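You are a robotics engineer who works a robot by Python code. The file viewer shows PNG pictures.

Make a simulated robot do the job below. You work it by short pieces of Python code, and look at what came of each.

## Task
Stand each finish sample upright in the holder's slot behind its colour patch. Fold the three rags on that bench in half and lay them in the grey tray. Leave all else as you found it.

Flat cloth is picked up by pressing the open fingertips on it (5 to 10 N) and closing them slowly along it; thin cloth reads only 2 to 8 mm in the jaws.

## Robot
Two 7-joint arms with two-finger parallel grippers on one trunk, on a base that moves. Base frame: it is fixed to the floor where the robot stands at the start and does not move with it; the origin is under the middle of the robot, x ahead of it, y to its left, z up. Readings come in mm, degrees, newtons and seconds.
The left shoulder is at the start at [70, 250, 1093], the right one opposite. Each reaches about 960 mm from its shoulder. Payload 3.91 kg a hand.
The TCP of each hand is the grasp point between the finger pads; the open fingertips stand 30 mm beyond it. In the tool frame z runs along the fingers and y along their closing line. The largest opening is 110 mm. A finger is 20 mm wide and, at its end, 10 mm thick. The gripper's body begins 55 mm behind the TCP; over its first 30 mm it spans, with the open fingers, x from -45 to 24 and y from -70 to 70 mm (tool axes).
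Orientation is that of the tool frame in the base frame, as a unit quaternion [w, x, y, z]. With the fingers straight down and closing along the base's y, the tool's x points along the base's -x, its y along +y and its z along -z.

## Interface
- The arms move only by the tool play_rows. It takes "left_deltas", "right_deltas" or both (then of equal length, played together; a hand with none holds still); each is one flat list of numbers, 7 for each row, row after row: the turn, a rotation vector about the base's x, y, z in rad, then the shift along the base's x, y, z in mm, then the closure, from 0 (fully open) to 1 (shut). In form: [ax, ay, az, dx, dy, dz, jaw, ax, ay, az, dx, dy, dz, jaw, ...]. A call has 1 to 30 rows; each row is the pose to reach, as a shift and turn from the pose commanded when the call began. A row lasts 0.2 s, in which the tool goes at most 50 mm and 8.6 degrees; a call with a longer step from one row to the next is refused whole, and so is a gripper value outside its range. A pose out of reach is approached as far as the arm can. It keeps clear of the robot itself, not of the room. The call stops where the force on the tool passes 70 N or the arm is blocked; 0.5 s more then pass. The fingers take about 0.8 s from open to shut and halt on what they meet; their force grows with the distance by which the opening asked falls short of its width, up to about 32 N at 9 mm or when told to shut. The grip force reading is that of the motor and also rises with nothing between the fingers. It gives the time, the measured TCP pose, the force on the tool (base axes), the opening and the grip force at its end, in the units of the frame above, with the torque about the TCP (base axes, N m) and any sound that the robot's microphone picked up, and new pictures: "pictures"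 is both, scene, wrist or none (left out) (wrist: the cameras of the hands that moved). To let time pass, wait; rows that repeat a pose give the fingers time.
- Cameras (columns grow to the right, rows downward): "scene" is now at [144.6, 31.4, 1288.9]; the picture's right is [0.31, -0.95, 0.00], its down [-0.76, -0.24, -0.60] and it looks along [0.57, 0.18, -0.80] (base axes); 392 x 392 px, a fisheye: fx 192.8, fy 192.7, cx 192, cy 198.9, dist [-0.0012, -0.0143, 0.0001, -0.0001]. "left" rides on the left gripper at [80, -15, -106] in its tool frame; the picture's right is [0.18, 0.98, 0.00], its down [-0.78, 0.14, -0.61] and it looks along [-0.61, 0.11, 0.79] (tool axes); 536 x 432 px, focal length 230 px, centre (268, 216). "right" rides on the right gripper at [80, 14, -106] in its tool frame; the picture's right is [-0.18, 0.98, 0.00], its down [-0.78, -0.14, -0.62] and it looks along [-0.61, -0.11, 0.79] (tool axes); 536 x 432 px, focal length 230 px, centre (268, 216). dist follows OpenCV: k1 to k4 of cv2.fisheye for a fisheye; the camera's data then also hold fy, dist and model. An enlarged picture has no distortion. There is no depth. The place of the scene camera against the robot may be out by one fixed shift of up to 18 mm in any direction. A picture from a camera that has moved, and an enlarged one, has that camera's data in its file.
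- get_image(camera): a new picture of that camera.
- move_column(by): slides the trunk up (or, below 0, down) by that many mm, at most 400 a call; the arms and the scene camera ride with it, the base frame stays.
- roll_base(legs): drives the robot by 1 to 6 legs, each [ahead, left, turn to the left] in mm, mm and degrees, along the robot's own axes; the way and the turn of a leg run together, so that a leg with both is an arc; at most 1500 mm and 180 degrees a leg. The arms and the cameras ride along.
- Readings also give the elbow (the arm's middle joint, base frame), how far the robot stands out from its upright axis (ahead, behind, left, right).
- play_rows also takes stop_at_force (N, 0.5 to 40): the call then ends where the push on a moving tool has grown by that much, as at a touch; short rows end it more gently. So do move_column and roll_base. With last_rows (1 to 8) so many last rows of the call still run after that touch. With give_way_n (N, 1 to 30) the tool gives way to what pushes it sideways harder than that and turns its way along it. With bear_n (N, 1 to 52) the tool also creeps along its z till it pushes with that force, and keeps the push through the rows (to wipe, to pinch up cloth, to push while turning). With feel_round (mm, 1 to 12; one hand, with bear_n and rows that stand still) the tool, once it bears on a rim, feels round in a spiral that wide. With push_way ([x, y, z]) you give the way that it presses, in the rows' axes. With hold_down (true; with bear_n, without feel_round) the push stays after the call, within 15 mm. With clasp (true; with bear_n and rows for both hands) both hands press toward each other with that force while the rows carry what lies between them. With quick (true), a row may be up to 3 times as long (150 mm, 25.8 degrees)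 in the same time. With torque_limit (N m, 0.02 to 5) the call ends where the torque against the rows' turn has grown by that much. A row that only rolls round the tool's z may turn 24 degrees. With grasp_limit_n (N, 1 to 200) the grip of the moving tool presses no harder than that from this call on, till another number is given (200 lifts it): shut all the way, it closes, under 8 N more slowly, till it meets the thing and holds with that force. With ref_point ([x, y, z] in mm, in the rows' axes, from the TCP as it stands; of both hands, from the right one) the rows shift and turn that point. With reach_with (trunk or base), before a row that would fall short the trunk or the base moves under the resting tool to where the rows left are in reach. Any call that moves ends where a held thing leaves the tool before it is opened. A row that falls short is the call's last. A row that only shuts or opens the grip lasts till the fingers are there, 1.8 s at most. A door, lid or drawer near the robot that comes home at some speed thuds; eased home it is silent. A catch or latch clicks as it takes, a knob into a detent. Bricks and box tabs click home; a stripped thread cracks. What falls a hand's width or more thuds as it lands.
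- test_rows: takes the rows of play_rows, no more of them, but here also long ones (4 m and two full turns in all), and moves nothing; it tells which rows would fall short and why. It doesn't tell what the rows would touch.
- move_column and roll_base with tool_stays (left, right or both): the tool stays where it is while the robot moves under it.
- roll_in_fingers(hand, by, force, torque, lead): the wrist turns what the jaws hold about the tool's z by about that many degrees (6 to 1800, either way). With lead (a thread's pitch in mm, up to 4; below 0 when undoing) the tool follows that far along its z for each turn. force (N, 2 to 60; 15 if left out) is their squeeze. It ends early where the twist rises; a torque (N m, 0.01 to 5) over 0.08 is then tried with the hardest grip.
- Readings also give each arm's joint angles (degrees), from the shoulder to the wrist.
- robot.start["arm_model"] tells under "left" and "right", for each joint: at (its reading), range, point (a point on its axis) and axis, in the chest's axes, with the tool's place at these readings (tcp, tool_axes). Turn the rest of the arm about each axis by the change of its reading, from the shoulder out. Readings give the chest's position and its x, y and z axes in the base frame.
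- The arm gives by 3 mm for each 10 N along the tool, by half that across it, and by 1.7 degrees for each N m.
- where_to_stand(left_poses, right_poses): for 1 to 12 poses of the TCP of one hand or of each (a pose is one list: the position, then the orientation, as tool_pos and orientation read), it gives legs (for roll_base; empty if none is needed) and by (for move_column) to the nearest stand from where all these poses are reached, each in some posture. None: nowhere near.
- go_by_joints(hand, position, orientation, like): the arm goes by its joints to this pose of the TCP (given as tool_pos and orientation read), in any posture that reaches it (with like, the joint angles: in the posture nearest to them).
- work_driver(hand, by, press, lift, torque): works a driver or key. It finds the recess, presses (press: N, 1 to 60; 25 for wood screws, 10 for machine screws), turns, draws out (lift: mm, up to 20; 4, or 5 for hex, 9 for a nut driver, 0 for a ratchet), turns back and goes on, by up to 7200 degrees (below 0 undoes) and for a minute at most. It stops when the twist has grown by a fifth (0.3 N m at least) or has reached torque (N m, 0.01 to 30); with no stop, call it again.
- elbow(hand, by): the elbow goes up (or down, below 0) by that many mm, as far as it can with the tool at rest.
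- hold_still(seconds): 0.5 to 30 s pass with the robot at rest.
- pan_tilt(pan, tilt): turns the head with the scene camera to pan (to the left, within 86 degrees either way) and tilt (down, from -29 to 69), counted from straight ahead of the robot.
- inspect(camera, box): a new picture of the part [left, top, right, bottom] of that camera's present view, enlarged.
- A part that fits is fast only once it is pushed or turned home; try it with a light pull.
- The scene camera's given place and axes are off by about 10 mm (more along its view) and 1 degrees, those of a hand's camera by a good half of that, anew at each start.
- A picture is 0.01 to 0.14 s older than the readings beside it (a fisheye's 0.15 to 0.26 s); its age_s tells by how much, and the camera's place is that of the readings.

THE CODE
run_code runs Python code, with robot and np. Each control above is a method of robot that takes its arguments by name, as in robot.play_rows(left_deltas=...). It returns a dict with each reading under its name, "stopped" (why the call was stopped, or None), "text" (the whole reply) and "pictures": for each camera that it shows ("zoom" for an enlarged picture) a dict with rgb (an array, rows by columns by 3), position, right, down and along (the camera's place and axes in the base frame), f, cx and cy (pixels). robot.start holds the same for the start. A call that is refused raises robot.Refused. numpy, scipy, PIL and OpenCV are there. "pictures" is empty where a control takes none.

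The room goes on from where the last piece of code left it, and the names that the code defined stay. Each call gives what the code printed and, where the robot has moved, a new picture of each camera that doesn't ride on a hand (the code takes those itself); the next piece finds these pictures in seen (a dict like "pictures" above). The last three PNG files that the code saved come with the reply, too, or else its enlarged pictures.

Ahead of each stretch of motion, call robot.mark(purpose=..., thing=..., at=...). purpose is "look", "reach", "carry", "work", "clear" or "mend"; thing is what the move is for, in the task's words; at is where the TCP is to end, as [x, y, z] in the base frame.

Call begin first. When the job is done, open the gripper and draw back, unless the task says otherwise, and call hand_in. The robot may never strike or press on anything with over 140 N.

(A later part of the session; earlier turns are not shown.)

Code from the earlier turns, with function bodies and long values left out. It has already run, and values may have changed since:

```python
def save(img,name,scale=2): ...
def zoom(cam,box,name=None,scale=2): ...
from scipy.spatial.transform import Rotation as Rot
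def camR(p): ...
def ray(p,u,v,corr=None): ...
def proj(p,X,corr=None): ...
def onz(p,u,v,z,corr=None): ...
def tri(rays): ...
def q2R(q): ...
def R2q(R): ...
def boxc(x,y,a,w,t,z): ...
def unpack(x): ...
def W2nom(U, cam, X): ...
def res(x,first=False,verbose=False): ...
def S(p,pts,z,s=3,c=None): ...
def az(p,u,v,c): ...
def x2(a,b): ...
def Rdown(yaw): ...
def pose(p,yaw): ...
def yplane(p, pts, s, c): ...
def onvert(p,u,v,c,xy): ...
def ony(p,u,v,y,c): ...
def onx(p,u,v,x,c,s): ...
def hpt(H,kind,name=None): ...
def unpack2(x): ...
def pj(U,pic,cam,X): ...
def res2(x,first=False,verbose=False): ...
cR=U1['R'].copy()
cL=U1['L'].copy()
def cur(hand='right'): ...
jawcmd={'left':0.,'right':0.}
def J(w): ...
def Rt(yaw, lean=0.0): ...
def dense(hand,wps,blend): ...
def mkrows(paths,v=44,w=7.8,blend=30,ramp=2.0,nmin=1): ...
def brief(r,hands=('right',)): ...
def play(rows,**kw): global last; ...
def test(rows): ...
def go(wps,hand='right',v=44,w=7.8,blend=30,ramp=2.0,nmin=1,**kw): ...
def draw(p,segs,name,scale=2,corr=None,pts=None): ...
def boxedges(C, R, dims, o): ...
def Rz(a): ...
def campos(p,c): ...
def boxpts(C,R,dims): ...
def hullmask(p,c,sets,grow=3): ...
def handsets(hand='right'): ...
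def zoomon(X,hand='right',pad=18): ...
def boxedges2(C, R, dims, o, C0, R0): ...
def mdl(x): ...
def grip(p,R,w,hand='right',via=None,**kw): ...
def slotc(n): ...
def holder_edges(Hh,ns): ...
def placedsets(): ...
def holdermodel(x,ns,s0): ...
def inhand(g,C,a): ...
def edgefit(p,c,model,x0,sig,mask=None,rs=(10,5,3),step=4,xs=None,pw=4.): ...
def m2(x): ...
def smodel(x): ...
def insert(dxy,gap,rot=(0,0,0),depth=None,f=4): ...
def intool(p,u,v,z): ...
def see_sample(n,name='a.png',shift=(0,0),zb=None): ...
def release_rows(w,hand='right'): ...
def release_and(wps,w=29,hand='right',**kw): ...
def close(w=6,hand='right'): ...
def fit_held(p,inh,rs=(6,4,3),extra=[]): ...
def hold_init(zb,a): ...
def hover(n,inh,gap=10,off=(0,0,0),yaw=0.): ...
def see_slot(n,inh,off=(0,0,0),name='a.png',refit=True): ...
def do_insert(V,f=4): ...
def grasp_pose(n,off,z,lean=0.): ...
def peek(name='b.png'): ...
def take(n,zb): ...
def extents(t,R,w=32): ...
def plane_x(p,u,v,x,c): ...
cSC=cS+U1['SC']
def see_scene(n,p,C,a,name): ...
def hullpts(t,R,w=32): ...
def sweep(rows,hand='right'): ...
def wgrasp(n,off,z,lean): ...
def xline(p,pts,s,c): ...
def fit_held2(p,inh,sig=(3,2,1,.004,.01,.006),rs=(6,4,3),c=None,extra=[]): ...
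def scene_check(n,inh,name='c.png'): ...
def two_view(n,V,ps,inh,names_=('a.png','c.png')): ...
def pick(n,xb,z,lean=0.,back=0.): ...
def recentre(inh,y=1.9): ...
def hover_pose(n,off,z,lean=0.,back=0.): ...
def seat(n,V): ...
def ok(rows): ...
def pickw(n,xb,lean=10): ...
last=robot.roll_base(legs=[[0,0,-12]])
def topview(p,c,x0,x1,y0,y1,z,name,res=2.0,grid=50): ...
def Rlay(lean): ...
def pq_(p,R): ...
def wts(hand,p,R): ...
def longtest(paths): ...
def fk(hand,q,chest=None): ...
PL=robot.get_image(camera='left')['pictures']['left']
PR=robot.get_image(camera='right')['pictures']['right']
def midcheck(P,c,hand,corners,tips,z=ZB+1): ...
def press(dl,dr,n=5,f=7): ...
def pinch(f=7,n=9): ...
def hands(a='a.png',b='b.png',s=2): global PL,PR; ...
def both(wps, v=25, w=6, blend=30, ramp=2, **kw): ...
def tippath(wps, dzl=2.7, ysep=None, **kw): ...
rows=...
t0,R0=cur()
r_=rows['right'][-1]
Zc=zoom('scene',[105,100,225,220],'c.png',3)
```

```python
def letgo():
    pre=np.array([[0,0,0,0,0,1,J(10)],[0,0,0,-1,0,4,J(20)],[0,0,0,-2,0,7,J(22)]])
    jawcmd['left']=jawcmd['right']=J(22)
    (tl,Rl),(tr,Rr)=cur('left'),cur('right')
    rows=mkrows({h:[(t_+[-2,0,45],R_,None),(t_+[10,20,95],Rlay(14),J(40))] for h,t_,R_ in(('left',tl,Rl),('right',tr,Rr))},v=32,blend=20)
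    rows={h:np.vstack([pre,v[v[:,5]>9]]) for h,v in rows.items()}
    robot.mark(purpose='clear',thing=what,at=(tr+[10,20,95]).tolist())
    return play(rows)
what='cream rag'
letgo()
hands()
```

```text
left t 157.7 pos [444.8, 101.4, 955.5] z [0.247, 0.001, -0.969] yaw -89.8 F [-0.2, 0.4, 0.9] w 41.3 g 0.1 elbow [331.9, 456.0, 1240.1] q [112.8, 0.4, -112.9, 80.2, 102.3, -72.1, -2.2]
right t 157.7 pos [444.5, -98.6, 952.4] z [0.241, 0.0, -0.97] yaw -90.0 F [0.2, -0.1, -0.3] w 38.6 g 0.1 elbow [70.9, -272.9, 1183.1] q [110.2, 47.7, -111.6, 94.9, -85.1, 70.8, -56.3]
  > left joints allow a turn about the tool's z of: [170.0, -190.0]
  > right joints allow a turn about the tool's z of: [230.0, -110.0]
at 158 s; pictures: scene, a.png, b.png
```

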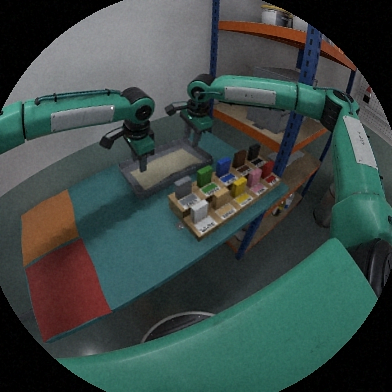

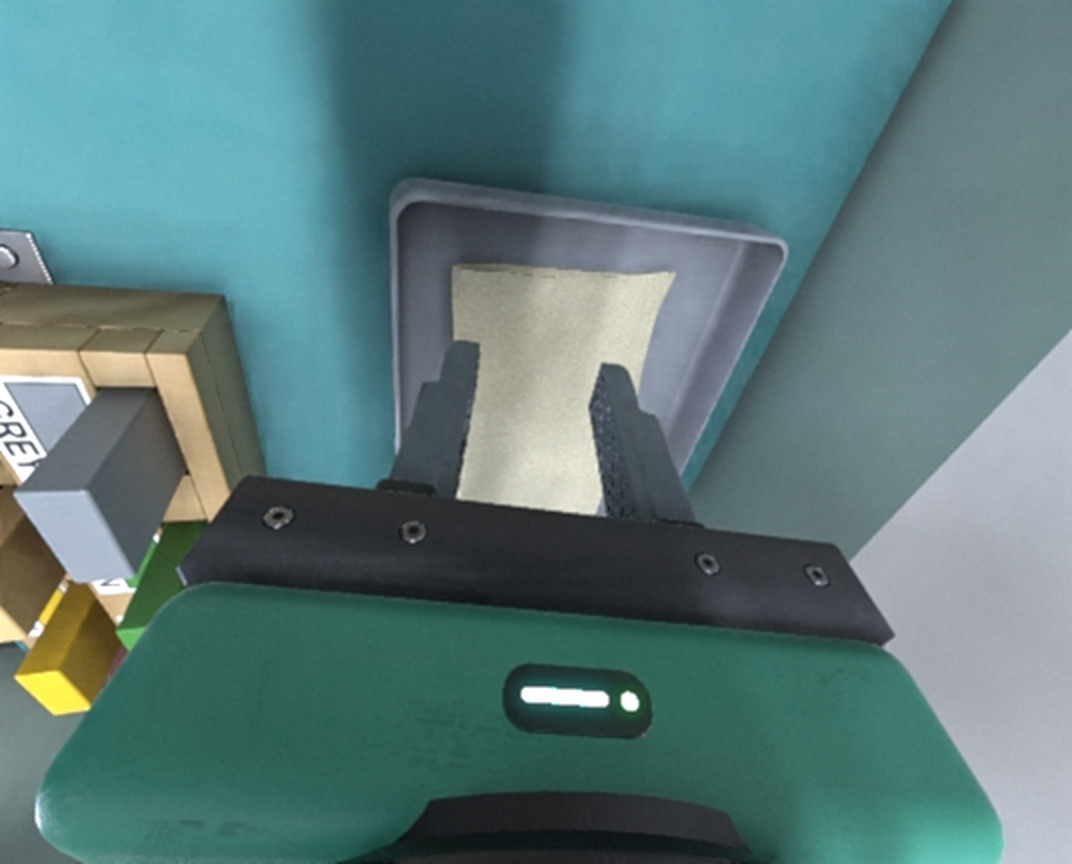

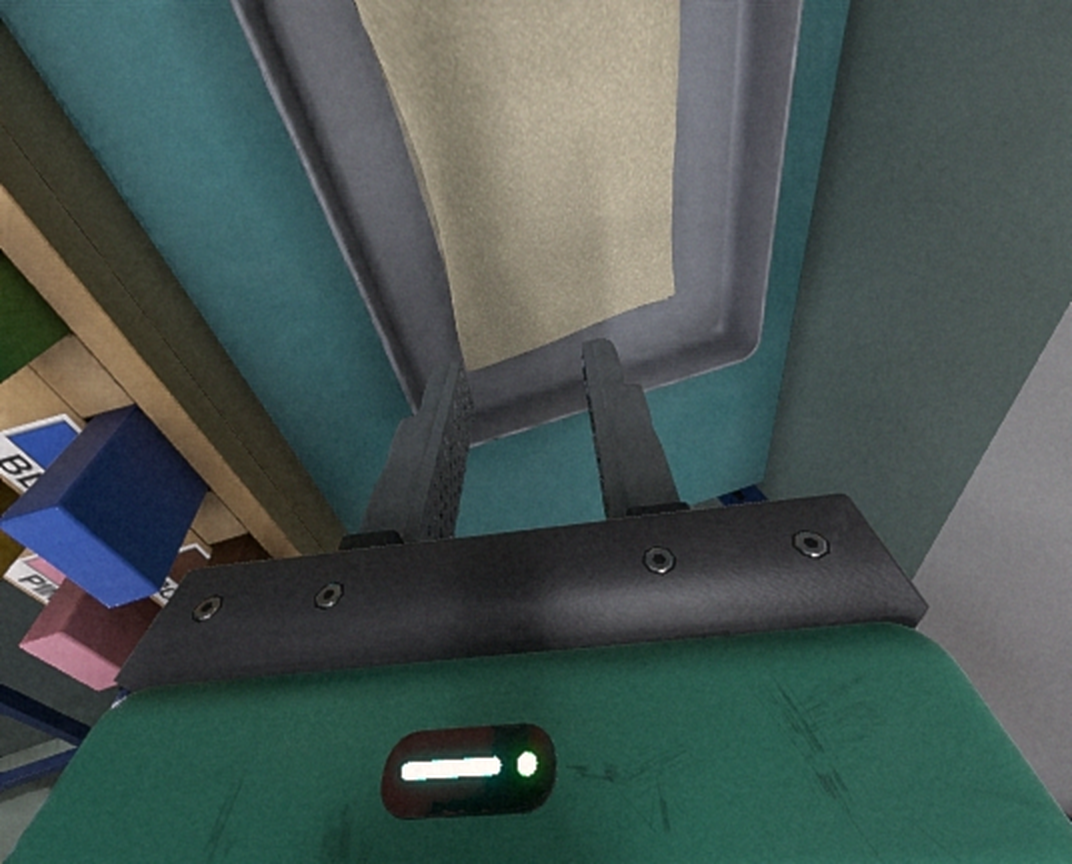

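```python
print('cream',S(PR,[(470,372),(675,296)],824,2,cR),S(PL,[(452,266),(675,272)],827,2,cL))
def reach_rag(pr,pl,zs=(855,858.5)):
    (tl,Rl),(tr,Rr)=cur('left'),cur('right')
    P={'right':[((pr[0]-4,pr[1]-12,925),Rlay(2),J(46)),((pr[0],pr[1],zs[0]),Rlay(0),J(46))],'left':[((pl[0]-4,pl[1]-12,928),Rlay(2),J(46)),((pl[0],pl[1],zs[1]),Rlay(0),J(46))]}
    return mkrows(P,blend=40)
rows=reach_rag((515,389),(523,589),(857,860)); sweep(rows['right']); assert ok(rows)
what='orange rag'
robot.mark(purpose='reach',thing=what,at=[515,389,849])
play(rows)
hands()
```

```text
cream [[ 434.6 -146.2  824. ]
 [ 559.2 -135.1  824. ]] [[431.9 102.5 827. ]
 [558.2 110.8 827. ]]
fing xmax 553.0 ymin -99.0 zmin 827.0 end [553. 378. 827.]
body xmax 575.0 ymin -134.0 zmin 912.0 end [575. 343. 912.]
cam xmax 549.0 ymin -23.0 zmin 951.0 end [549. 454. 951.]
wrist xmax 570.0 ymin -143.0 zmin 992.0 end [570. 334. 992.]
every row is in reach
right t 161.9 pos [515.2, 388.9, 857.0] z [0.0, -0.008, -1.0] yaw -90.0 F [0.2, 0.1, 0.1] w 44.5 g 0.1 elbow [263.0, 120.0, 1111.9] q [93.9, -17.8, -106.8, 46.6, -75.2, 79.8, -39.4]
left t 161.9 pos [523.3, 588.1, 860.6] z [0.0, 0.0, -1.0] yaw -90.2 F [-0.2, -0.2, 0.5] w 44.2 g 0.0 elbow [254.0, 826.0, 1155.0] q [108.8, 57.9, -121.8, 95.2, 98.6, -73.5, -44.9]
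  > left joints allow a turn about the tool's z of: [120.0, -220.0]
  > right joints allow a turn about the tool's z of: [210.0, -130.0]
at 162 s; pictures: scene, a.png, b.png
```

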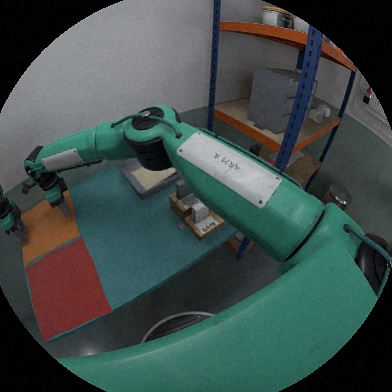

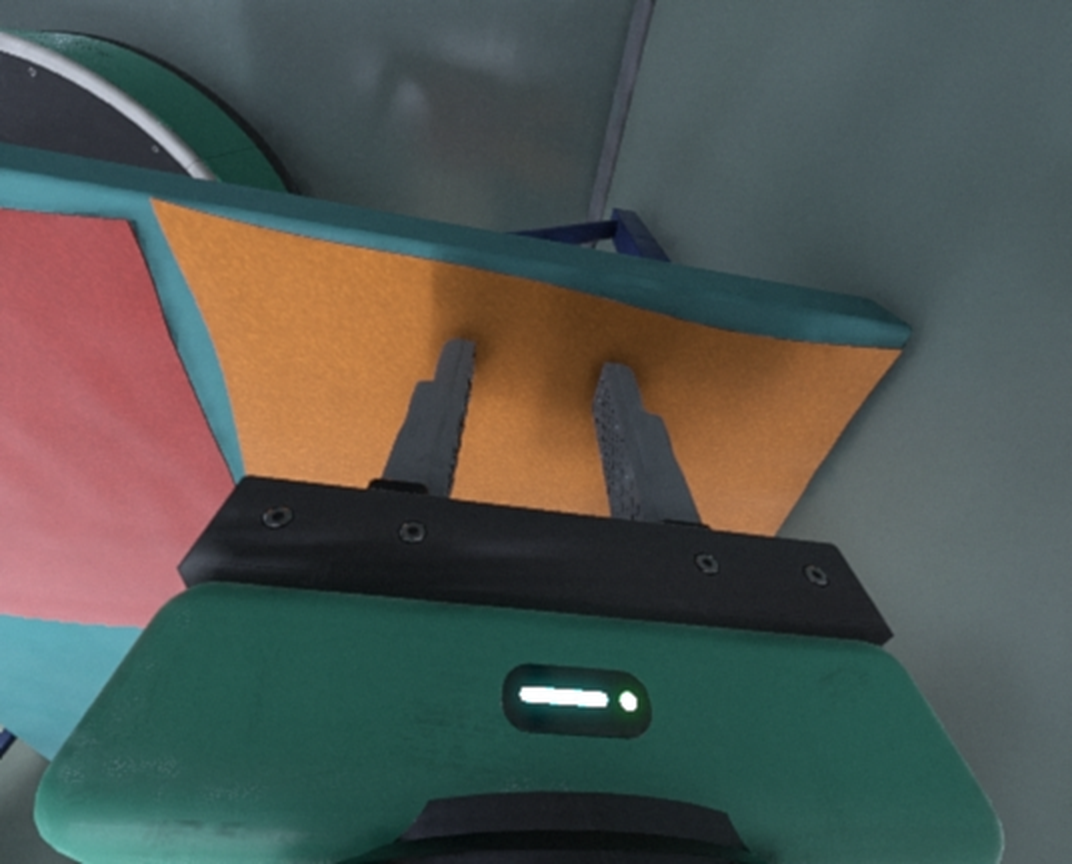

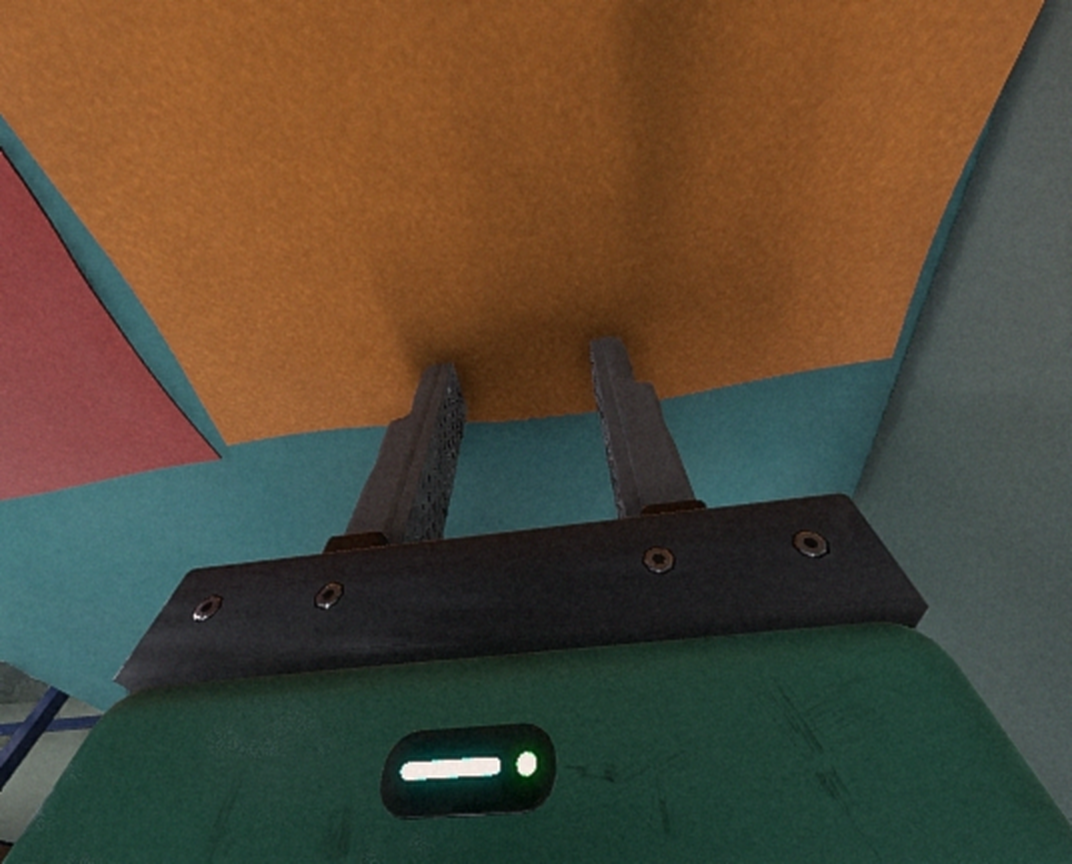

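```python
def middx(P,c,hand,corners,tips):
    t,R=cur(hand)
    zs=np.arange(812,832,.25); z=zs[np.argmin([abs(np.linalg.norm(np.diff(S(P,corners,z,2,c),axis=0))-250) for z in zs])]
    C=S(P,corners,z,2,c); T=S(P,tips,t[2]-30,2,c); dx=(C.mean(0)-T.mean(0))[0]
    print(hand,'cloth z',z,'corner mid',C.mean(0)[:2],'jaw mid',T.mean(0)[:2],'dx',dx.round(1)); return dx,z-(t[2]-30)
dl,gl=middx(PL,cL,'left',[(150,198),(903,350)],[(474,342),(609,364)])
dr,gr_=middx(PR,cR,'right',[(227,446),(892,358)],[(450,363),(591,340)])
assert abs(dl)<8 and abs(dr)<8
robot.mark(purpose='work',thing=what,at=[515,389,849])
press((dl-.7,0,-3),(dr+.7,0,-3),6)
```

```text
left cloth z 823.0 corner mid [526.6 619.4] jaw mid [522.6 596.6] dx 4.0
right cloth z 818.5 corner mid [517.5 369.9] jaw mid [516.6 397.6] dx 0.9
left t 163.3 pos [526.0, 588.1, 853.4] z [0.006, -0.0, -1.0] yaw -90.2 F [-1.5, 0.2, 7.4] w 44.2 g 0.0 elbow [256.9, 824.3, 1152.3] q [107.7, 57.5, -121.7, 94.4, 98.1, -72.6, -45.1]
right t 163.3 pos [516.7, 388.3, 849.2] z [-0.003, -0.008, -1.0] yaw -90.0 F [1.1, -0.7, 7.6] w 44.5 g 0.2 elbow [262.9, 123.1, 1105.1] q [92.9, -18.4, -107.1, 45.1, -75.4, 79.7, -40.3]
  > left joints allow a turn about the tool's z of: [120.0, -220.0]
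  > right joints allow a turn about the tool's z of: [210.0, -130.0]
at 163 s; pictures: scene
```

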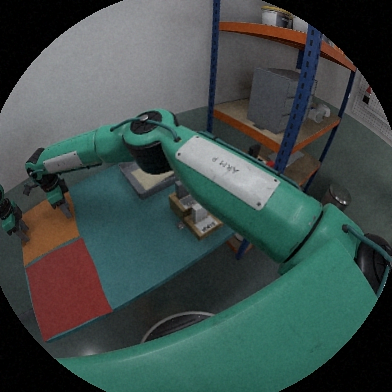

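```python
pinch()
hands('a.png','b.png',1)
assert 1.2<last['left_width']<9 and 1.2<last['right_width']<9
rows=both([((0,0,40),None),((-6,-25,168),None)],v=20); assert ok(rows)
robot.mark(purpose='work',thing=what,at=[511,363,1017])
play(rows)
hands('a.png','b.png',2)
Zc=zoom('scene',[0,130,130,260],'c.png',3)
```

```text
left t 168.1 pos [527.3, 587.9, 853.2] z [0.006, -0.003, -1.0] yaw -90.2 F [3.0, 0.6, 6.9] w 2.1 g 32.0 elbow [256.9, 824.1, 1151.1] q [107.4, 57.5, -121.2, 94.2, 98.1, -72.6, -45.3]
right t 168.1 pos [516.5, 388.6, 849.2] z [0.0, -0.006, -1.0] yaw -90.0 F [-2.0, -0.4, 7.2] w 2.2 g 32.2 elbow [262.9, 122.0, 1105.0] q [92.9, -18.2, -107.0, 45.4, -75.5, 79.5, -40.1]
  > left joints allow a turn about the tool's z of: [120.0, -220.0]
  > right joints allow a turn about the tool's z of: [210.0, -130.0]
every row is in reach
left t 170.9 pos [520.5, 563.5, 1017.5] z [-0.003, -0.006, -1.0] yaw -90.1 F [-0.2, -1.5, 0.5] w 2.1 g 32.4 elbow [246.0, 817.2, 1208.0] q [120.6, 55.5, -115.4, 93.6, 106.9, -89.3, -43.9]
right t 170.9 pos [511.5, 363.1, 1014.4] z [0.001, -0.004, -1.0] yaw -90.0 F [0.1, 1.2, -0.4] w 2.2 g 31.5 elbow [253.0, 92.0, 1197.1] q [106.2, -13.3, -99.2, 49.8, -70.1, 90.6, -40.0]
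  > left joints allow a turn about the tool's z of: [130.0, -220.0]
  > right joints allow a turn about the tool's z of: [220.0, -130.0]
at 172 s; pictures: scene, a.png, b.png, c.png
```

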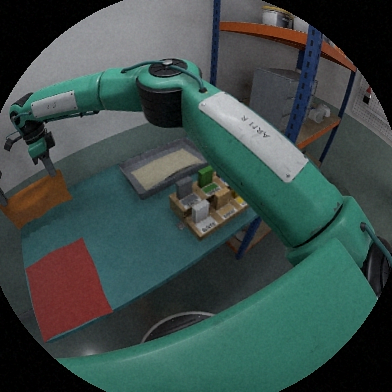

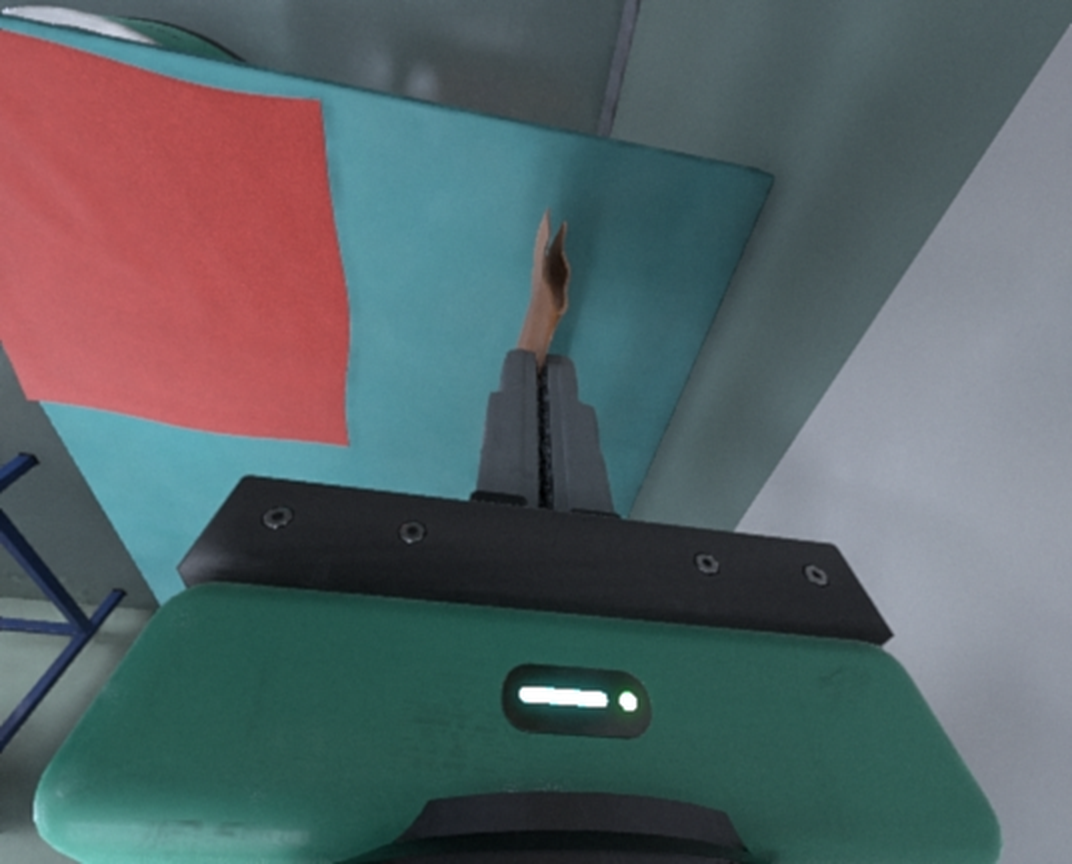

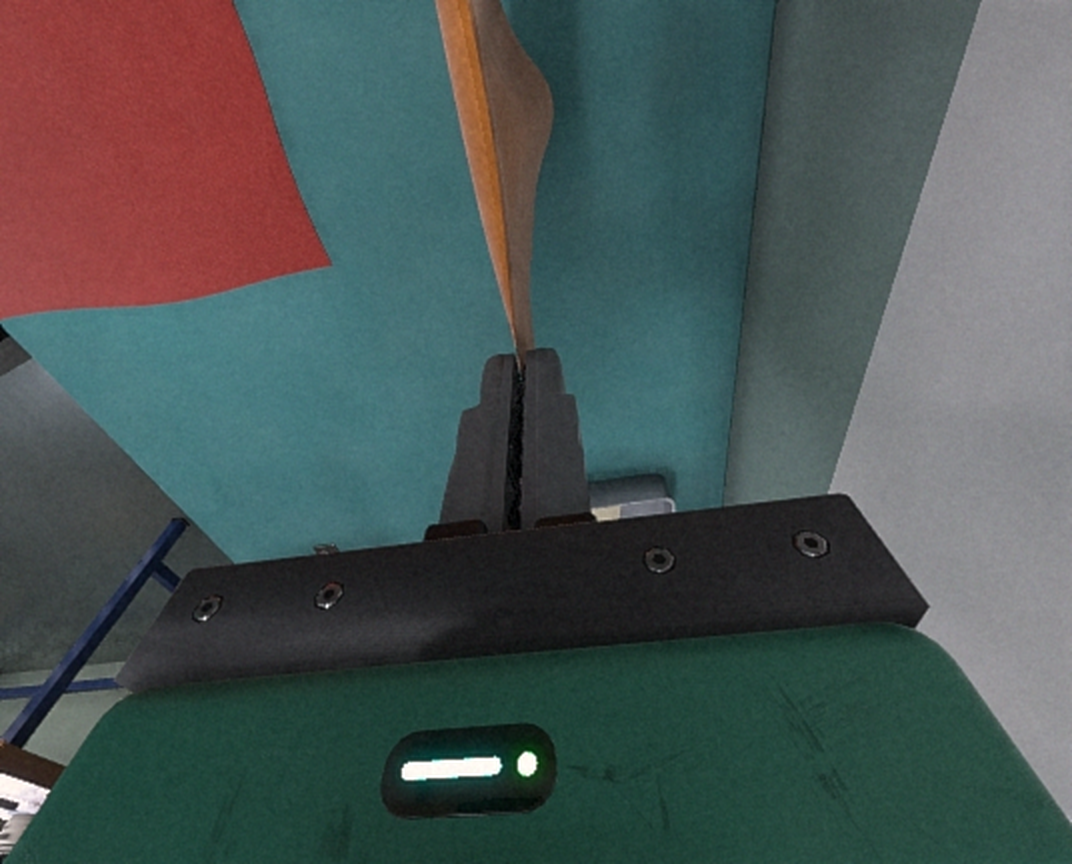

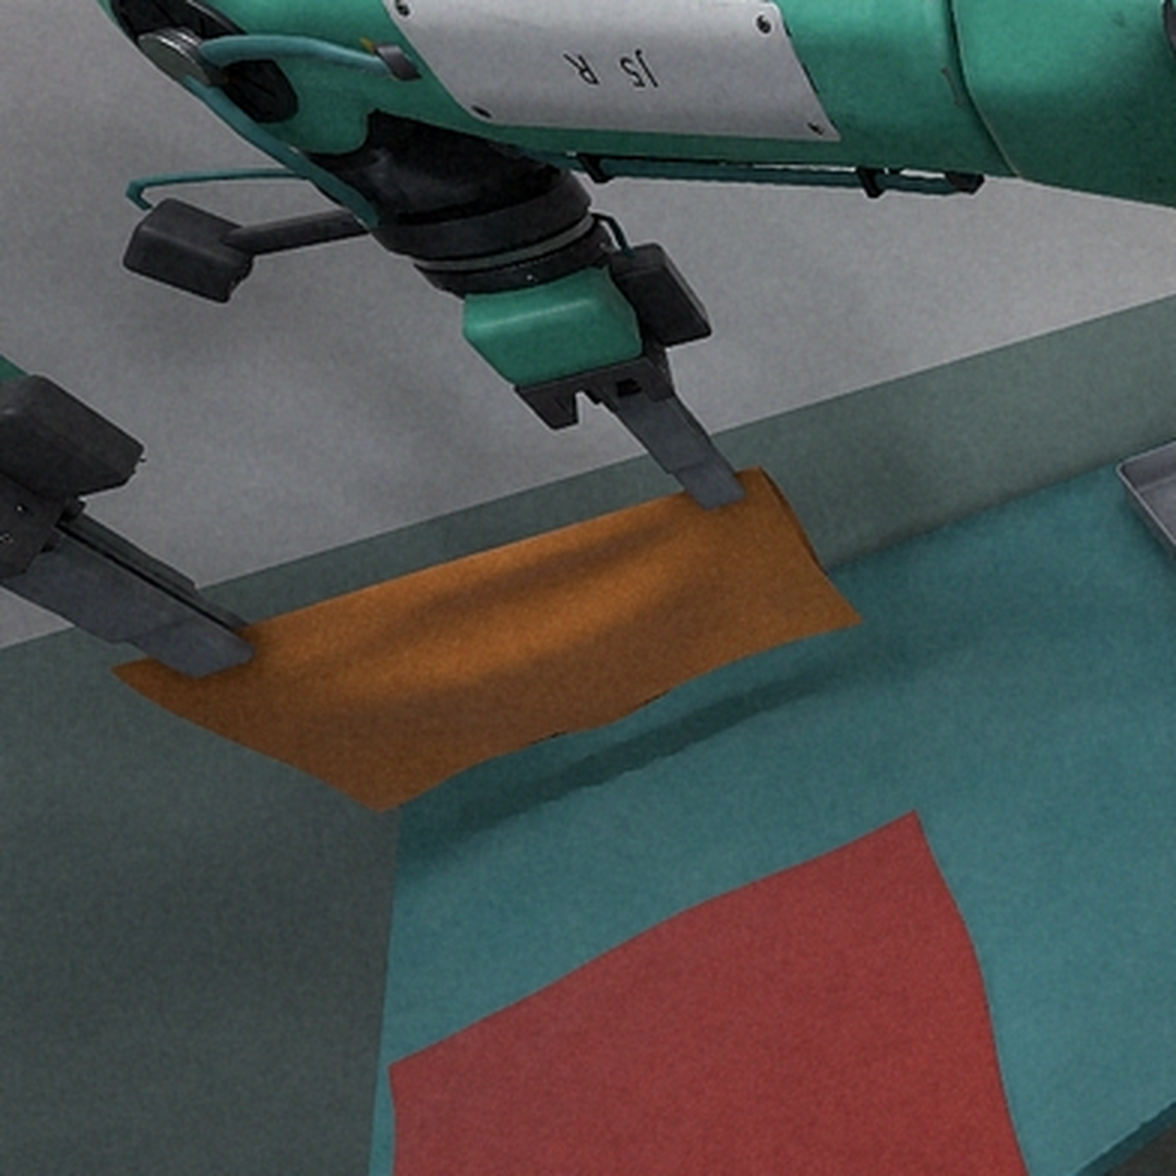

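```python
rows=tippath([(520,150,992,8),(577,-119,992,14),(579,-119,978,14)],v=34,w=5,blend=[0,90,10,0],ramp=3,dzl=3.0); assert ok(rows)
robot.mark(purpose='carry',thing=what,at=[444,-119,861])
play(rows)
hands()
Zc=zoom('scene',[100,70,240,210],'c.png',3)
```

```text
every row is in reach
left t 175.6 pos [571.8, 78.7, 1010.6] z [0.243, 0.005, -0.97] yaw -89.9 F [0.1, -1.5, 0.5] w 2.1 g 31.8 elbow [325.2, 396.0, 1202.0] q [107.1, -8.3, -108.8, 44.0, 104.4, -81.5, -27.7]
right t 175.6 pos [570.6, -120.6, 1006.9] z [0.243, -0.005, -0.97] yaw -90.3 F [0.3, 1.2, -0.3] w 2.2 g 32.2 elbow [159.0, -202.1, 1178.8] q [105.0, 32.0, -102.8, 61.5, -81.1, 78.3, -73.0]
  > left joints allow a turn about the tool's z of: [140.0, -200.0]
  > right joints allow a turn about the tool's z of: [250.0, -90.0]
at 176 s; pictures: scene, a.png, b.png, c.png
```

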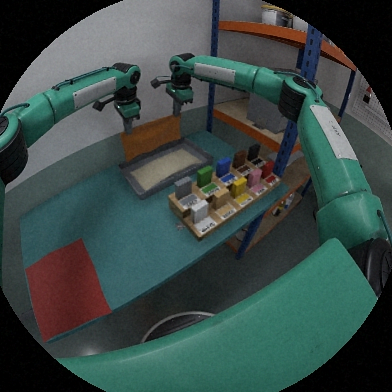

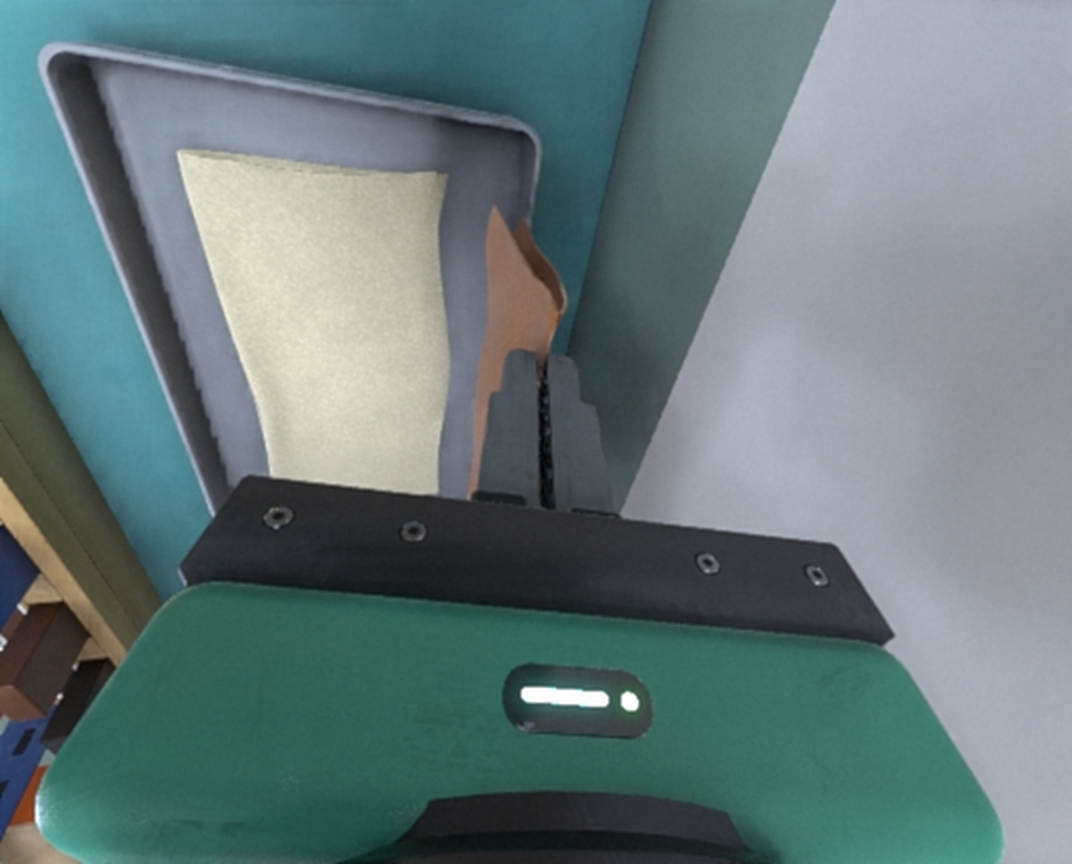

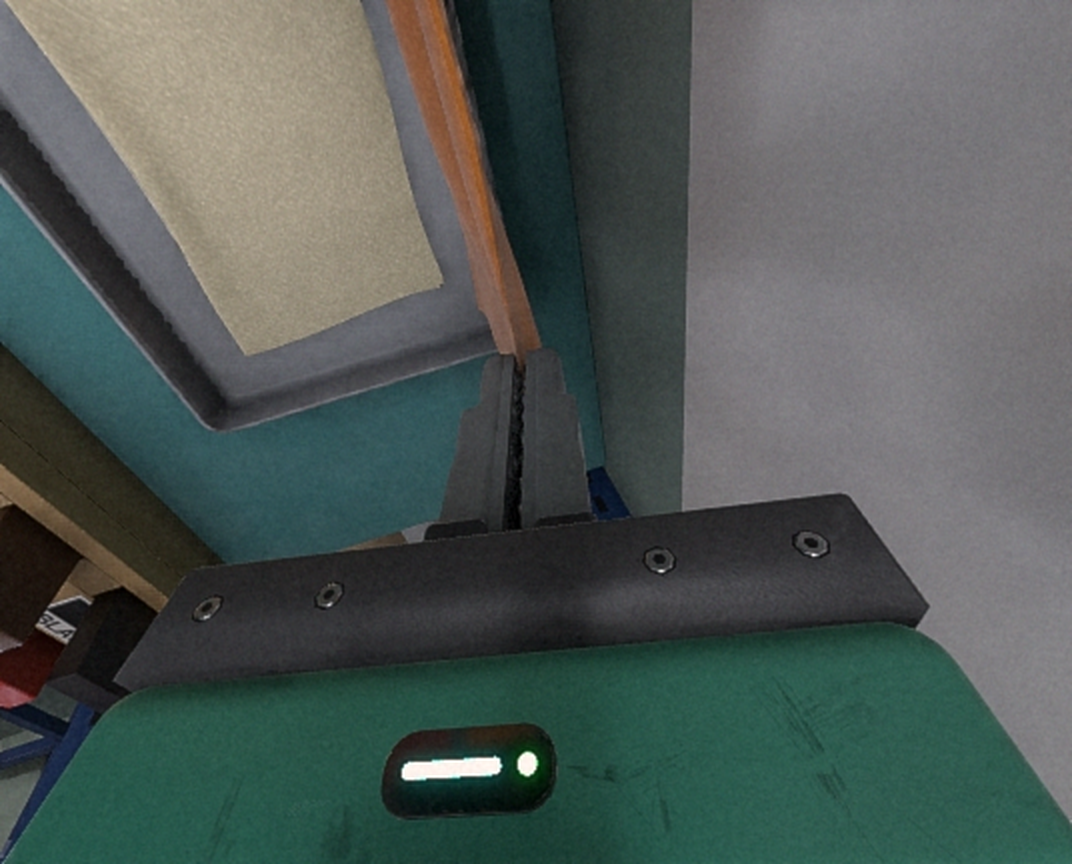

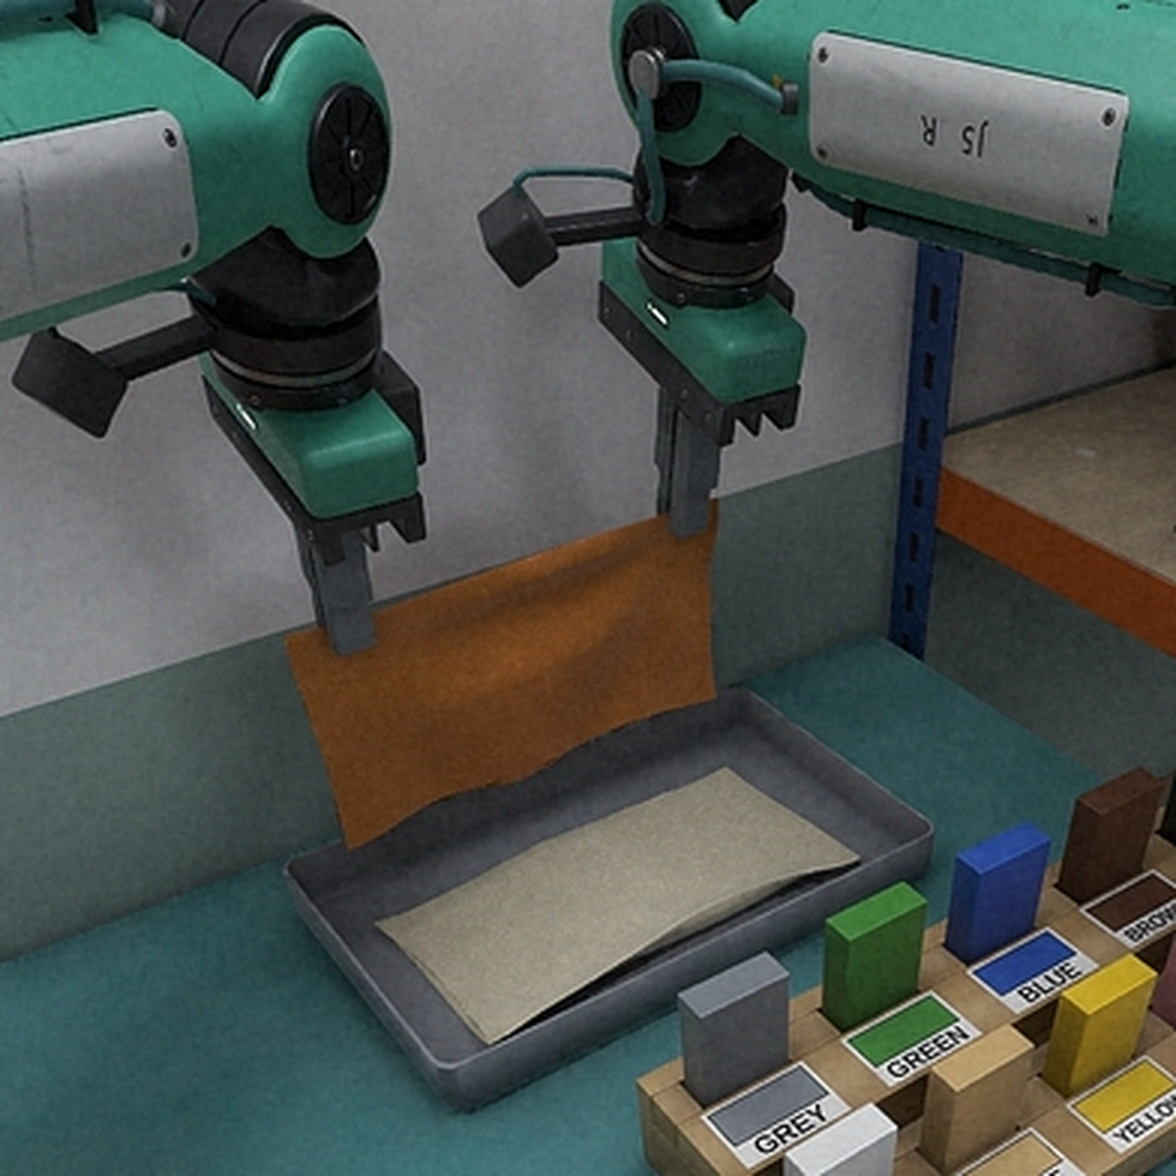

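```python
rows=tippath([(573,-120,954,16),(557,-120,937,19),(503,-120,889,24),(453,-120,836,28)],v=14,w=5,blend=[0,10,20,40,0],ramp=2,dzl=3.0); assert ok(rows)
play(rows)
hands()
```

```text
every row is in reach
left t 179.8 pos [438.4, 80.7, 864.6] z [0.469, -0.003, -0.883] yaw -90.0 F [0.1, -2.2, 1.2] w 2.1 g 32.4 elbow [327.8, 410.0, 1210.9] q [109.2, -6.5, -122.1, 84.1, 84.1, -63.6, 15.3]
right t 179.8 pos [438.6, -119.2, 861.9] z [0.467, 0.005, -0.884] yaw -89.5 F [0.4, 2.7, -0.4] w 2.2 g 32.0 elbow [37.1, -302.1, 1121.1] q [98.5, 55.5, -110.1, 102.6, -106.9, 53.9, -48.3]
  > left joints allow a turn about the tool's z of: [180.0, -160.0]
  > right joints allow a turn about the tool's z of: [220.0, -120.0]
at 180 s; pictures: scene, a.png, b.png
```

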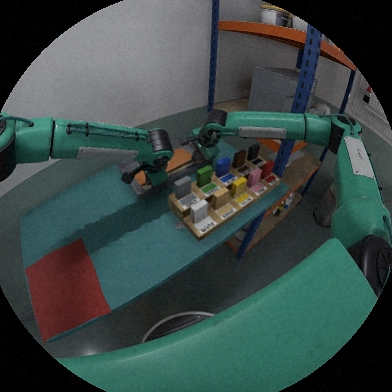

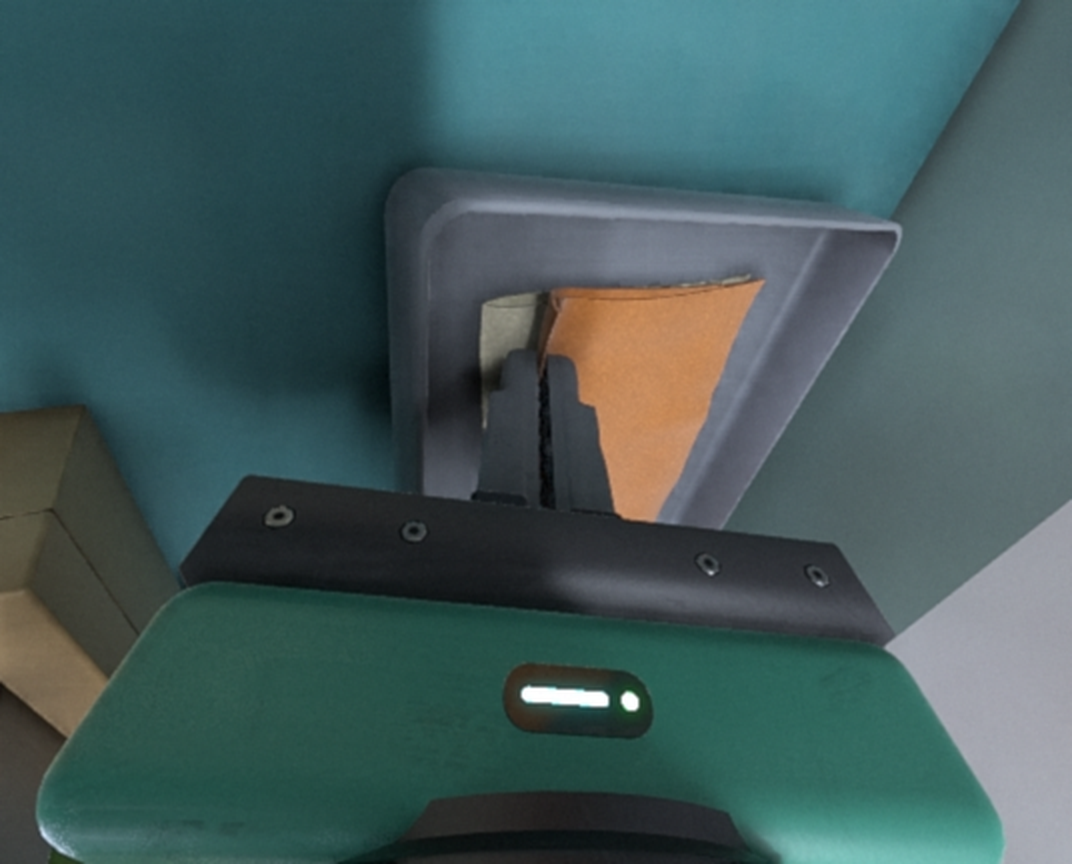

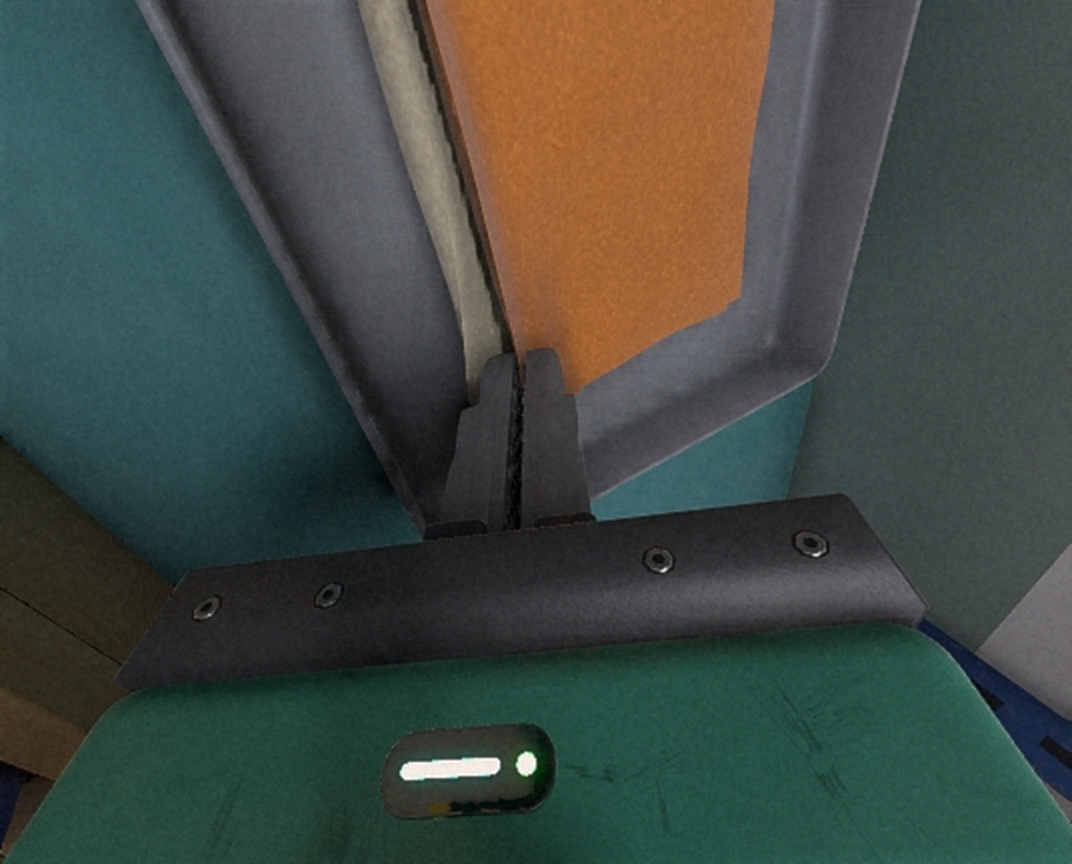

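```python
letgo()
hands()
rows=reach_rag((258.5,389),(267,589),(857,860)); sweep(rows['right']); ok(rows)
t0,R0=cur()
print([(t0+r_[3:6]).round(0).tolist() for r_ in rows['right']])
```

```text
left t 182.6 pos [448.9, 102.9, 959.4] z [0.241, 0.008, -0.97] yaw -90.4 F [0.1, 0.1, 0.4] w 41.3 g 0.0 elbow [334.0, 457.9, 1236.9] q [112.3, 0.6, -112.1, 79.2, 102.3, -73.4, -3.7]
right t 182.6 pos [449.2, -98.1, 956.5] z [0.247, -0.001, -0.969] yaw -90.4 F [0.6, 0.0, -0.3] w 38.2 g 0.2 elbow [73.9, -274.0, 1170.1] q [107.3, 47.9, -107.0, 94.1, -86.9, 73.2, -56.1]
  > left joints allow a turn about the tool's z of: [160.0, -190.0]
  > right joints allow a turn about the tool's z of: [230.0, -110.0]
fing xmax 482.0 ymin -100.0 zmin 827.0 end [296. 378. 827.]
body xmax 490.0 ymin -135.0 zmin 912.0 end [318. 343. 912.]
cam xmax 456.0 ymin -24.0 zmin 951.0 end [292. 454. 951.]
wrist xmax 454.0 ymin -143.0 zmin 992.0 end [314. 334. 992.]
every row is in reach
[[445.0, -89.0, 956.0], [434.0, -60.0, 954.0], [418.0, -23.0, 951.0], [403.0, 15.0, 949.0], [387.0, 53.0, 946.0], [372.0, 91.0, 944.0], [356.0, 129.0, 941.0], [341.0, 166.0, 939.0], [325.0, 204.0, 936.0], [310.0, 242.0, 934.0], [294.0, 280.0, 931.0], [279.0, 317.0, 929.0], [264.0, 355.0, 925.0], [256.0, 382.0, 897.0], [258.0, 387.0, 867.0], [258.0, 389.0, 857.0]]
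at 183 s; pictures: scene, a.png, b.png
```

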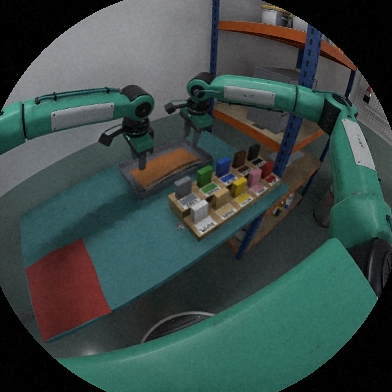

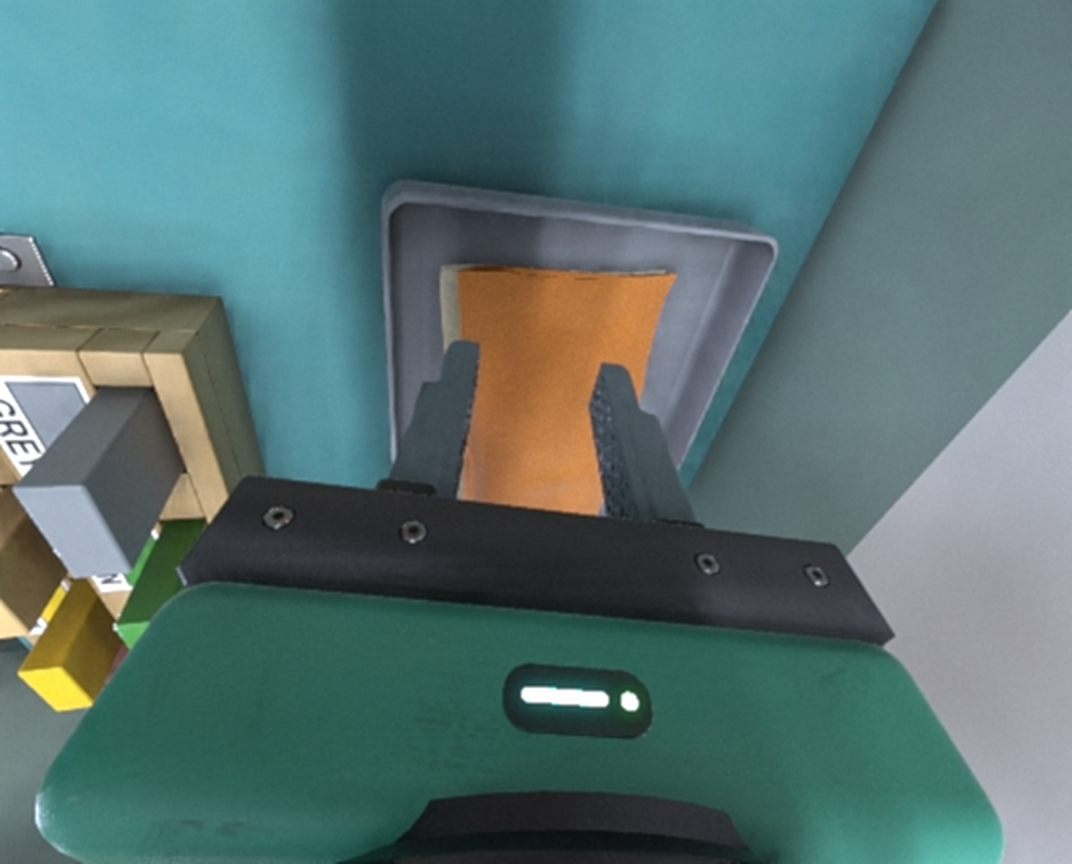

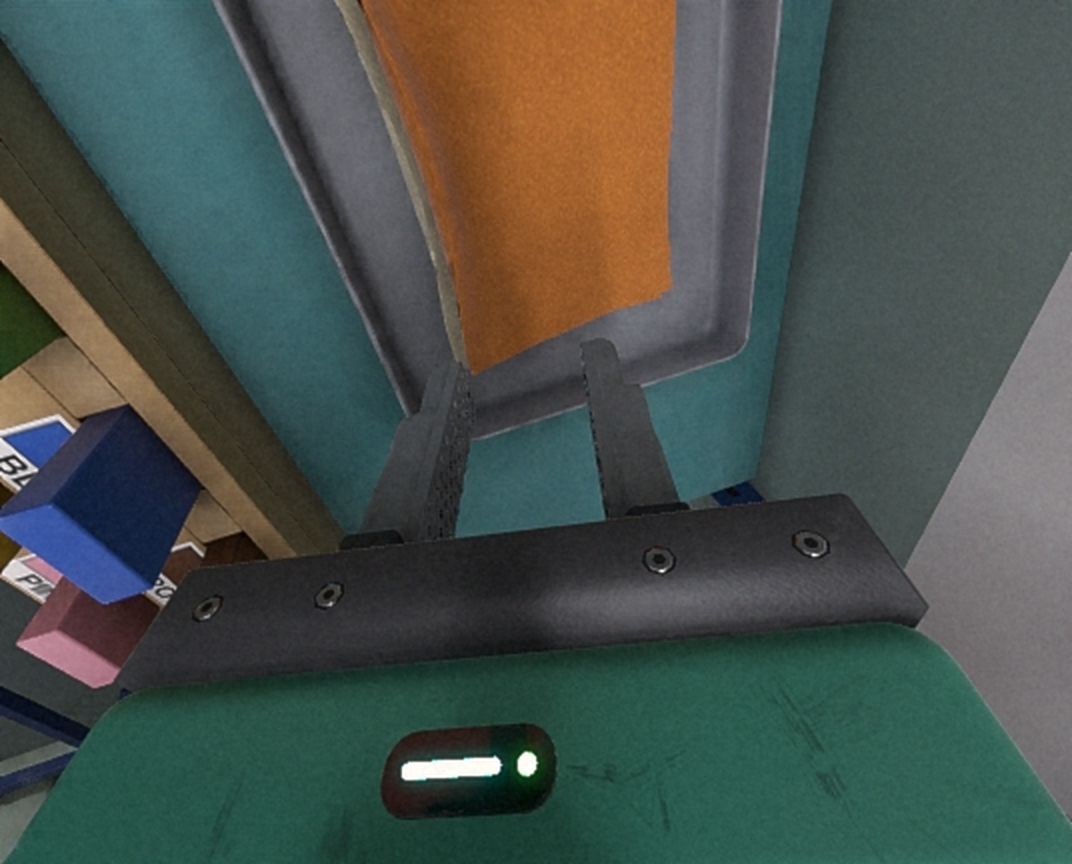

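```python
print('orange',S(PR,[(471,374),(672,291)],826,2,cR),S(PL,[(457,268),(677,274)],829,2,cL))
what='red rag'
robot.mark(purpose='reach',thing=what,at=[258.5,389,849])
play(rows)
hands()
```

```text
orange [[ 439.6 -148.2  826. ]
 [ 563.6 -133.   826. ]] [[438.2 103.2 829. ]
 [564.3 110.5 829. ]]
right t 186.9 pos [258.3, 388.7, 857.2] z [-0.007, 0.004, -1.0] yaw -89.8 F [0.2, 0.0, -0.1] w 44.3 g 0.1 elbow [261.0, 34.0, 1162.1] q [100.9, -5.4, -105.4, 103.3, -82.6, 71.5, 3.9]
left t 186.9 pos [267.1, 588.2, 860.2] z [-0.003, -0.003, -1.0] yaw -89.9 F [-0.3, -0.2, 0.2] w 44.2 g 0.1 elbow [115.0, 922.9, 1107.0] q [112.5, 83.3, -122.2, 140.8, 83.9, -81.7, -20.7]
  > left joints allow a turn about the tool's z of: [150.0, -190.0]
  > right joints allow a turn about the tool's z of: [180.0, -170.0]
at 187 s; pictures: scene, a.png, b.png
```

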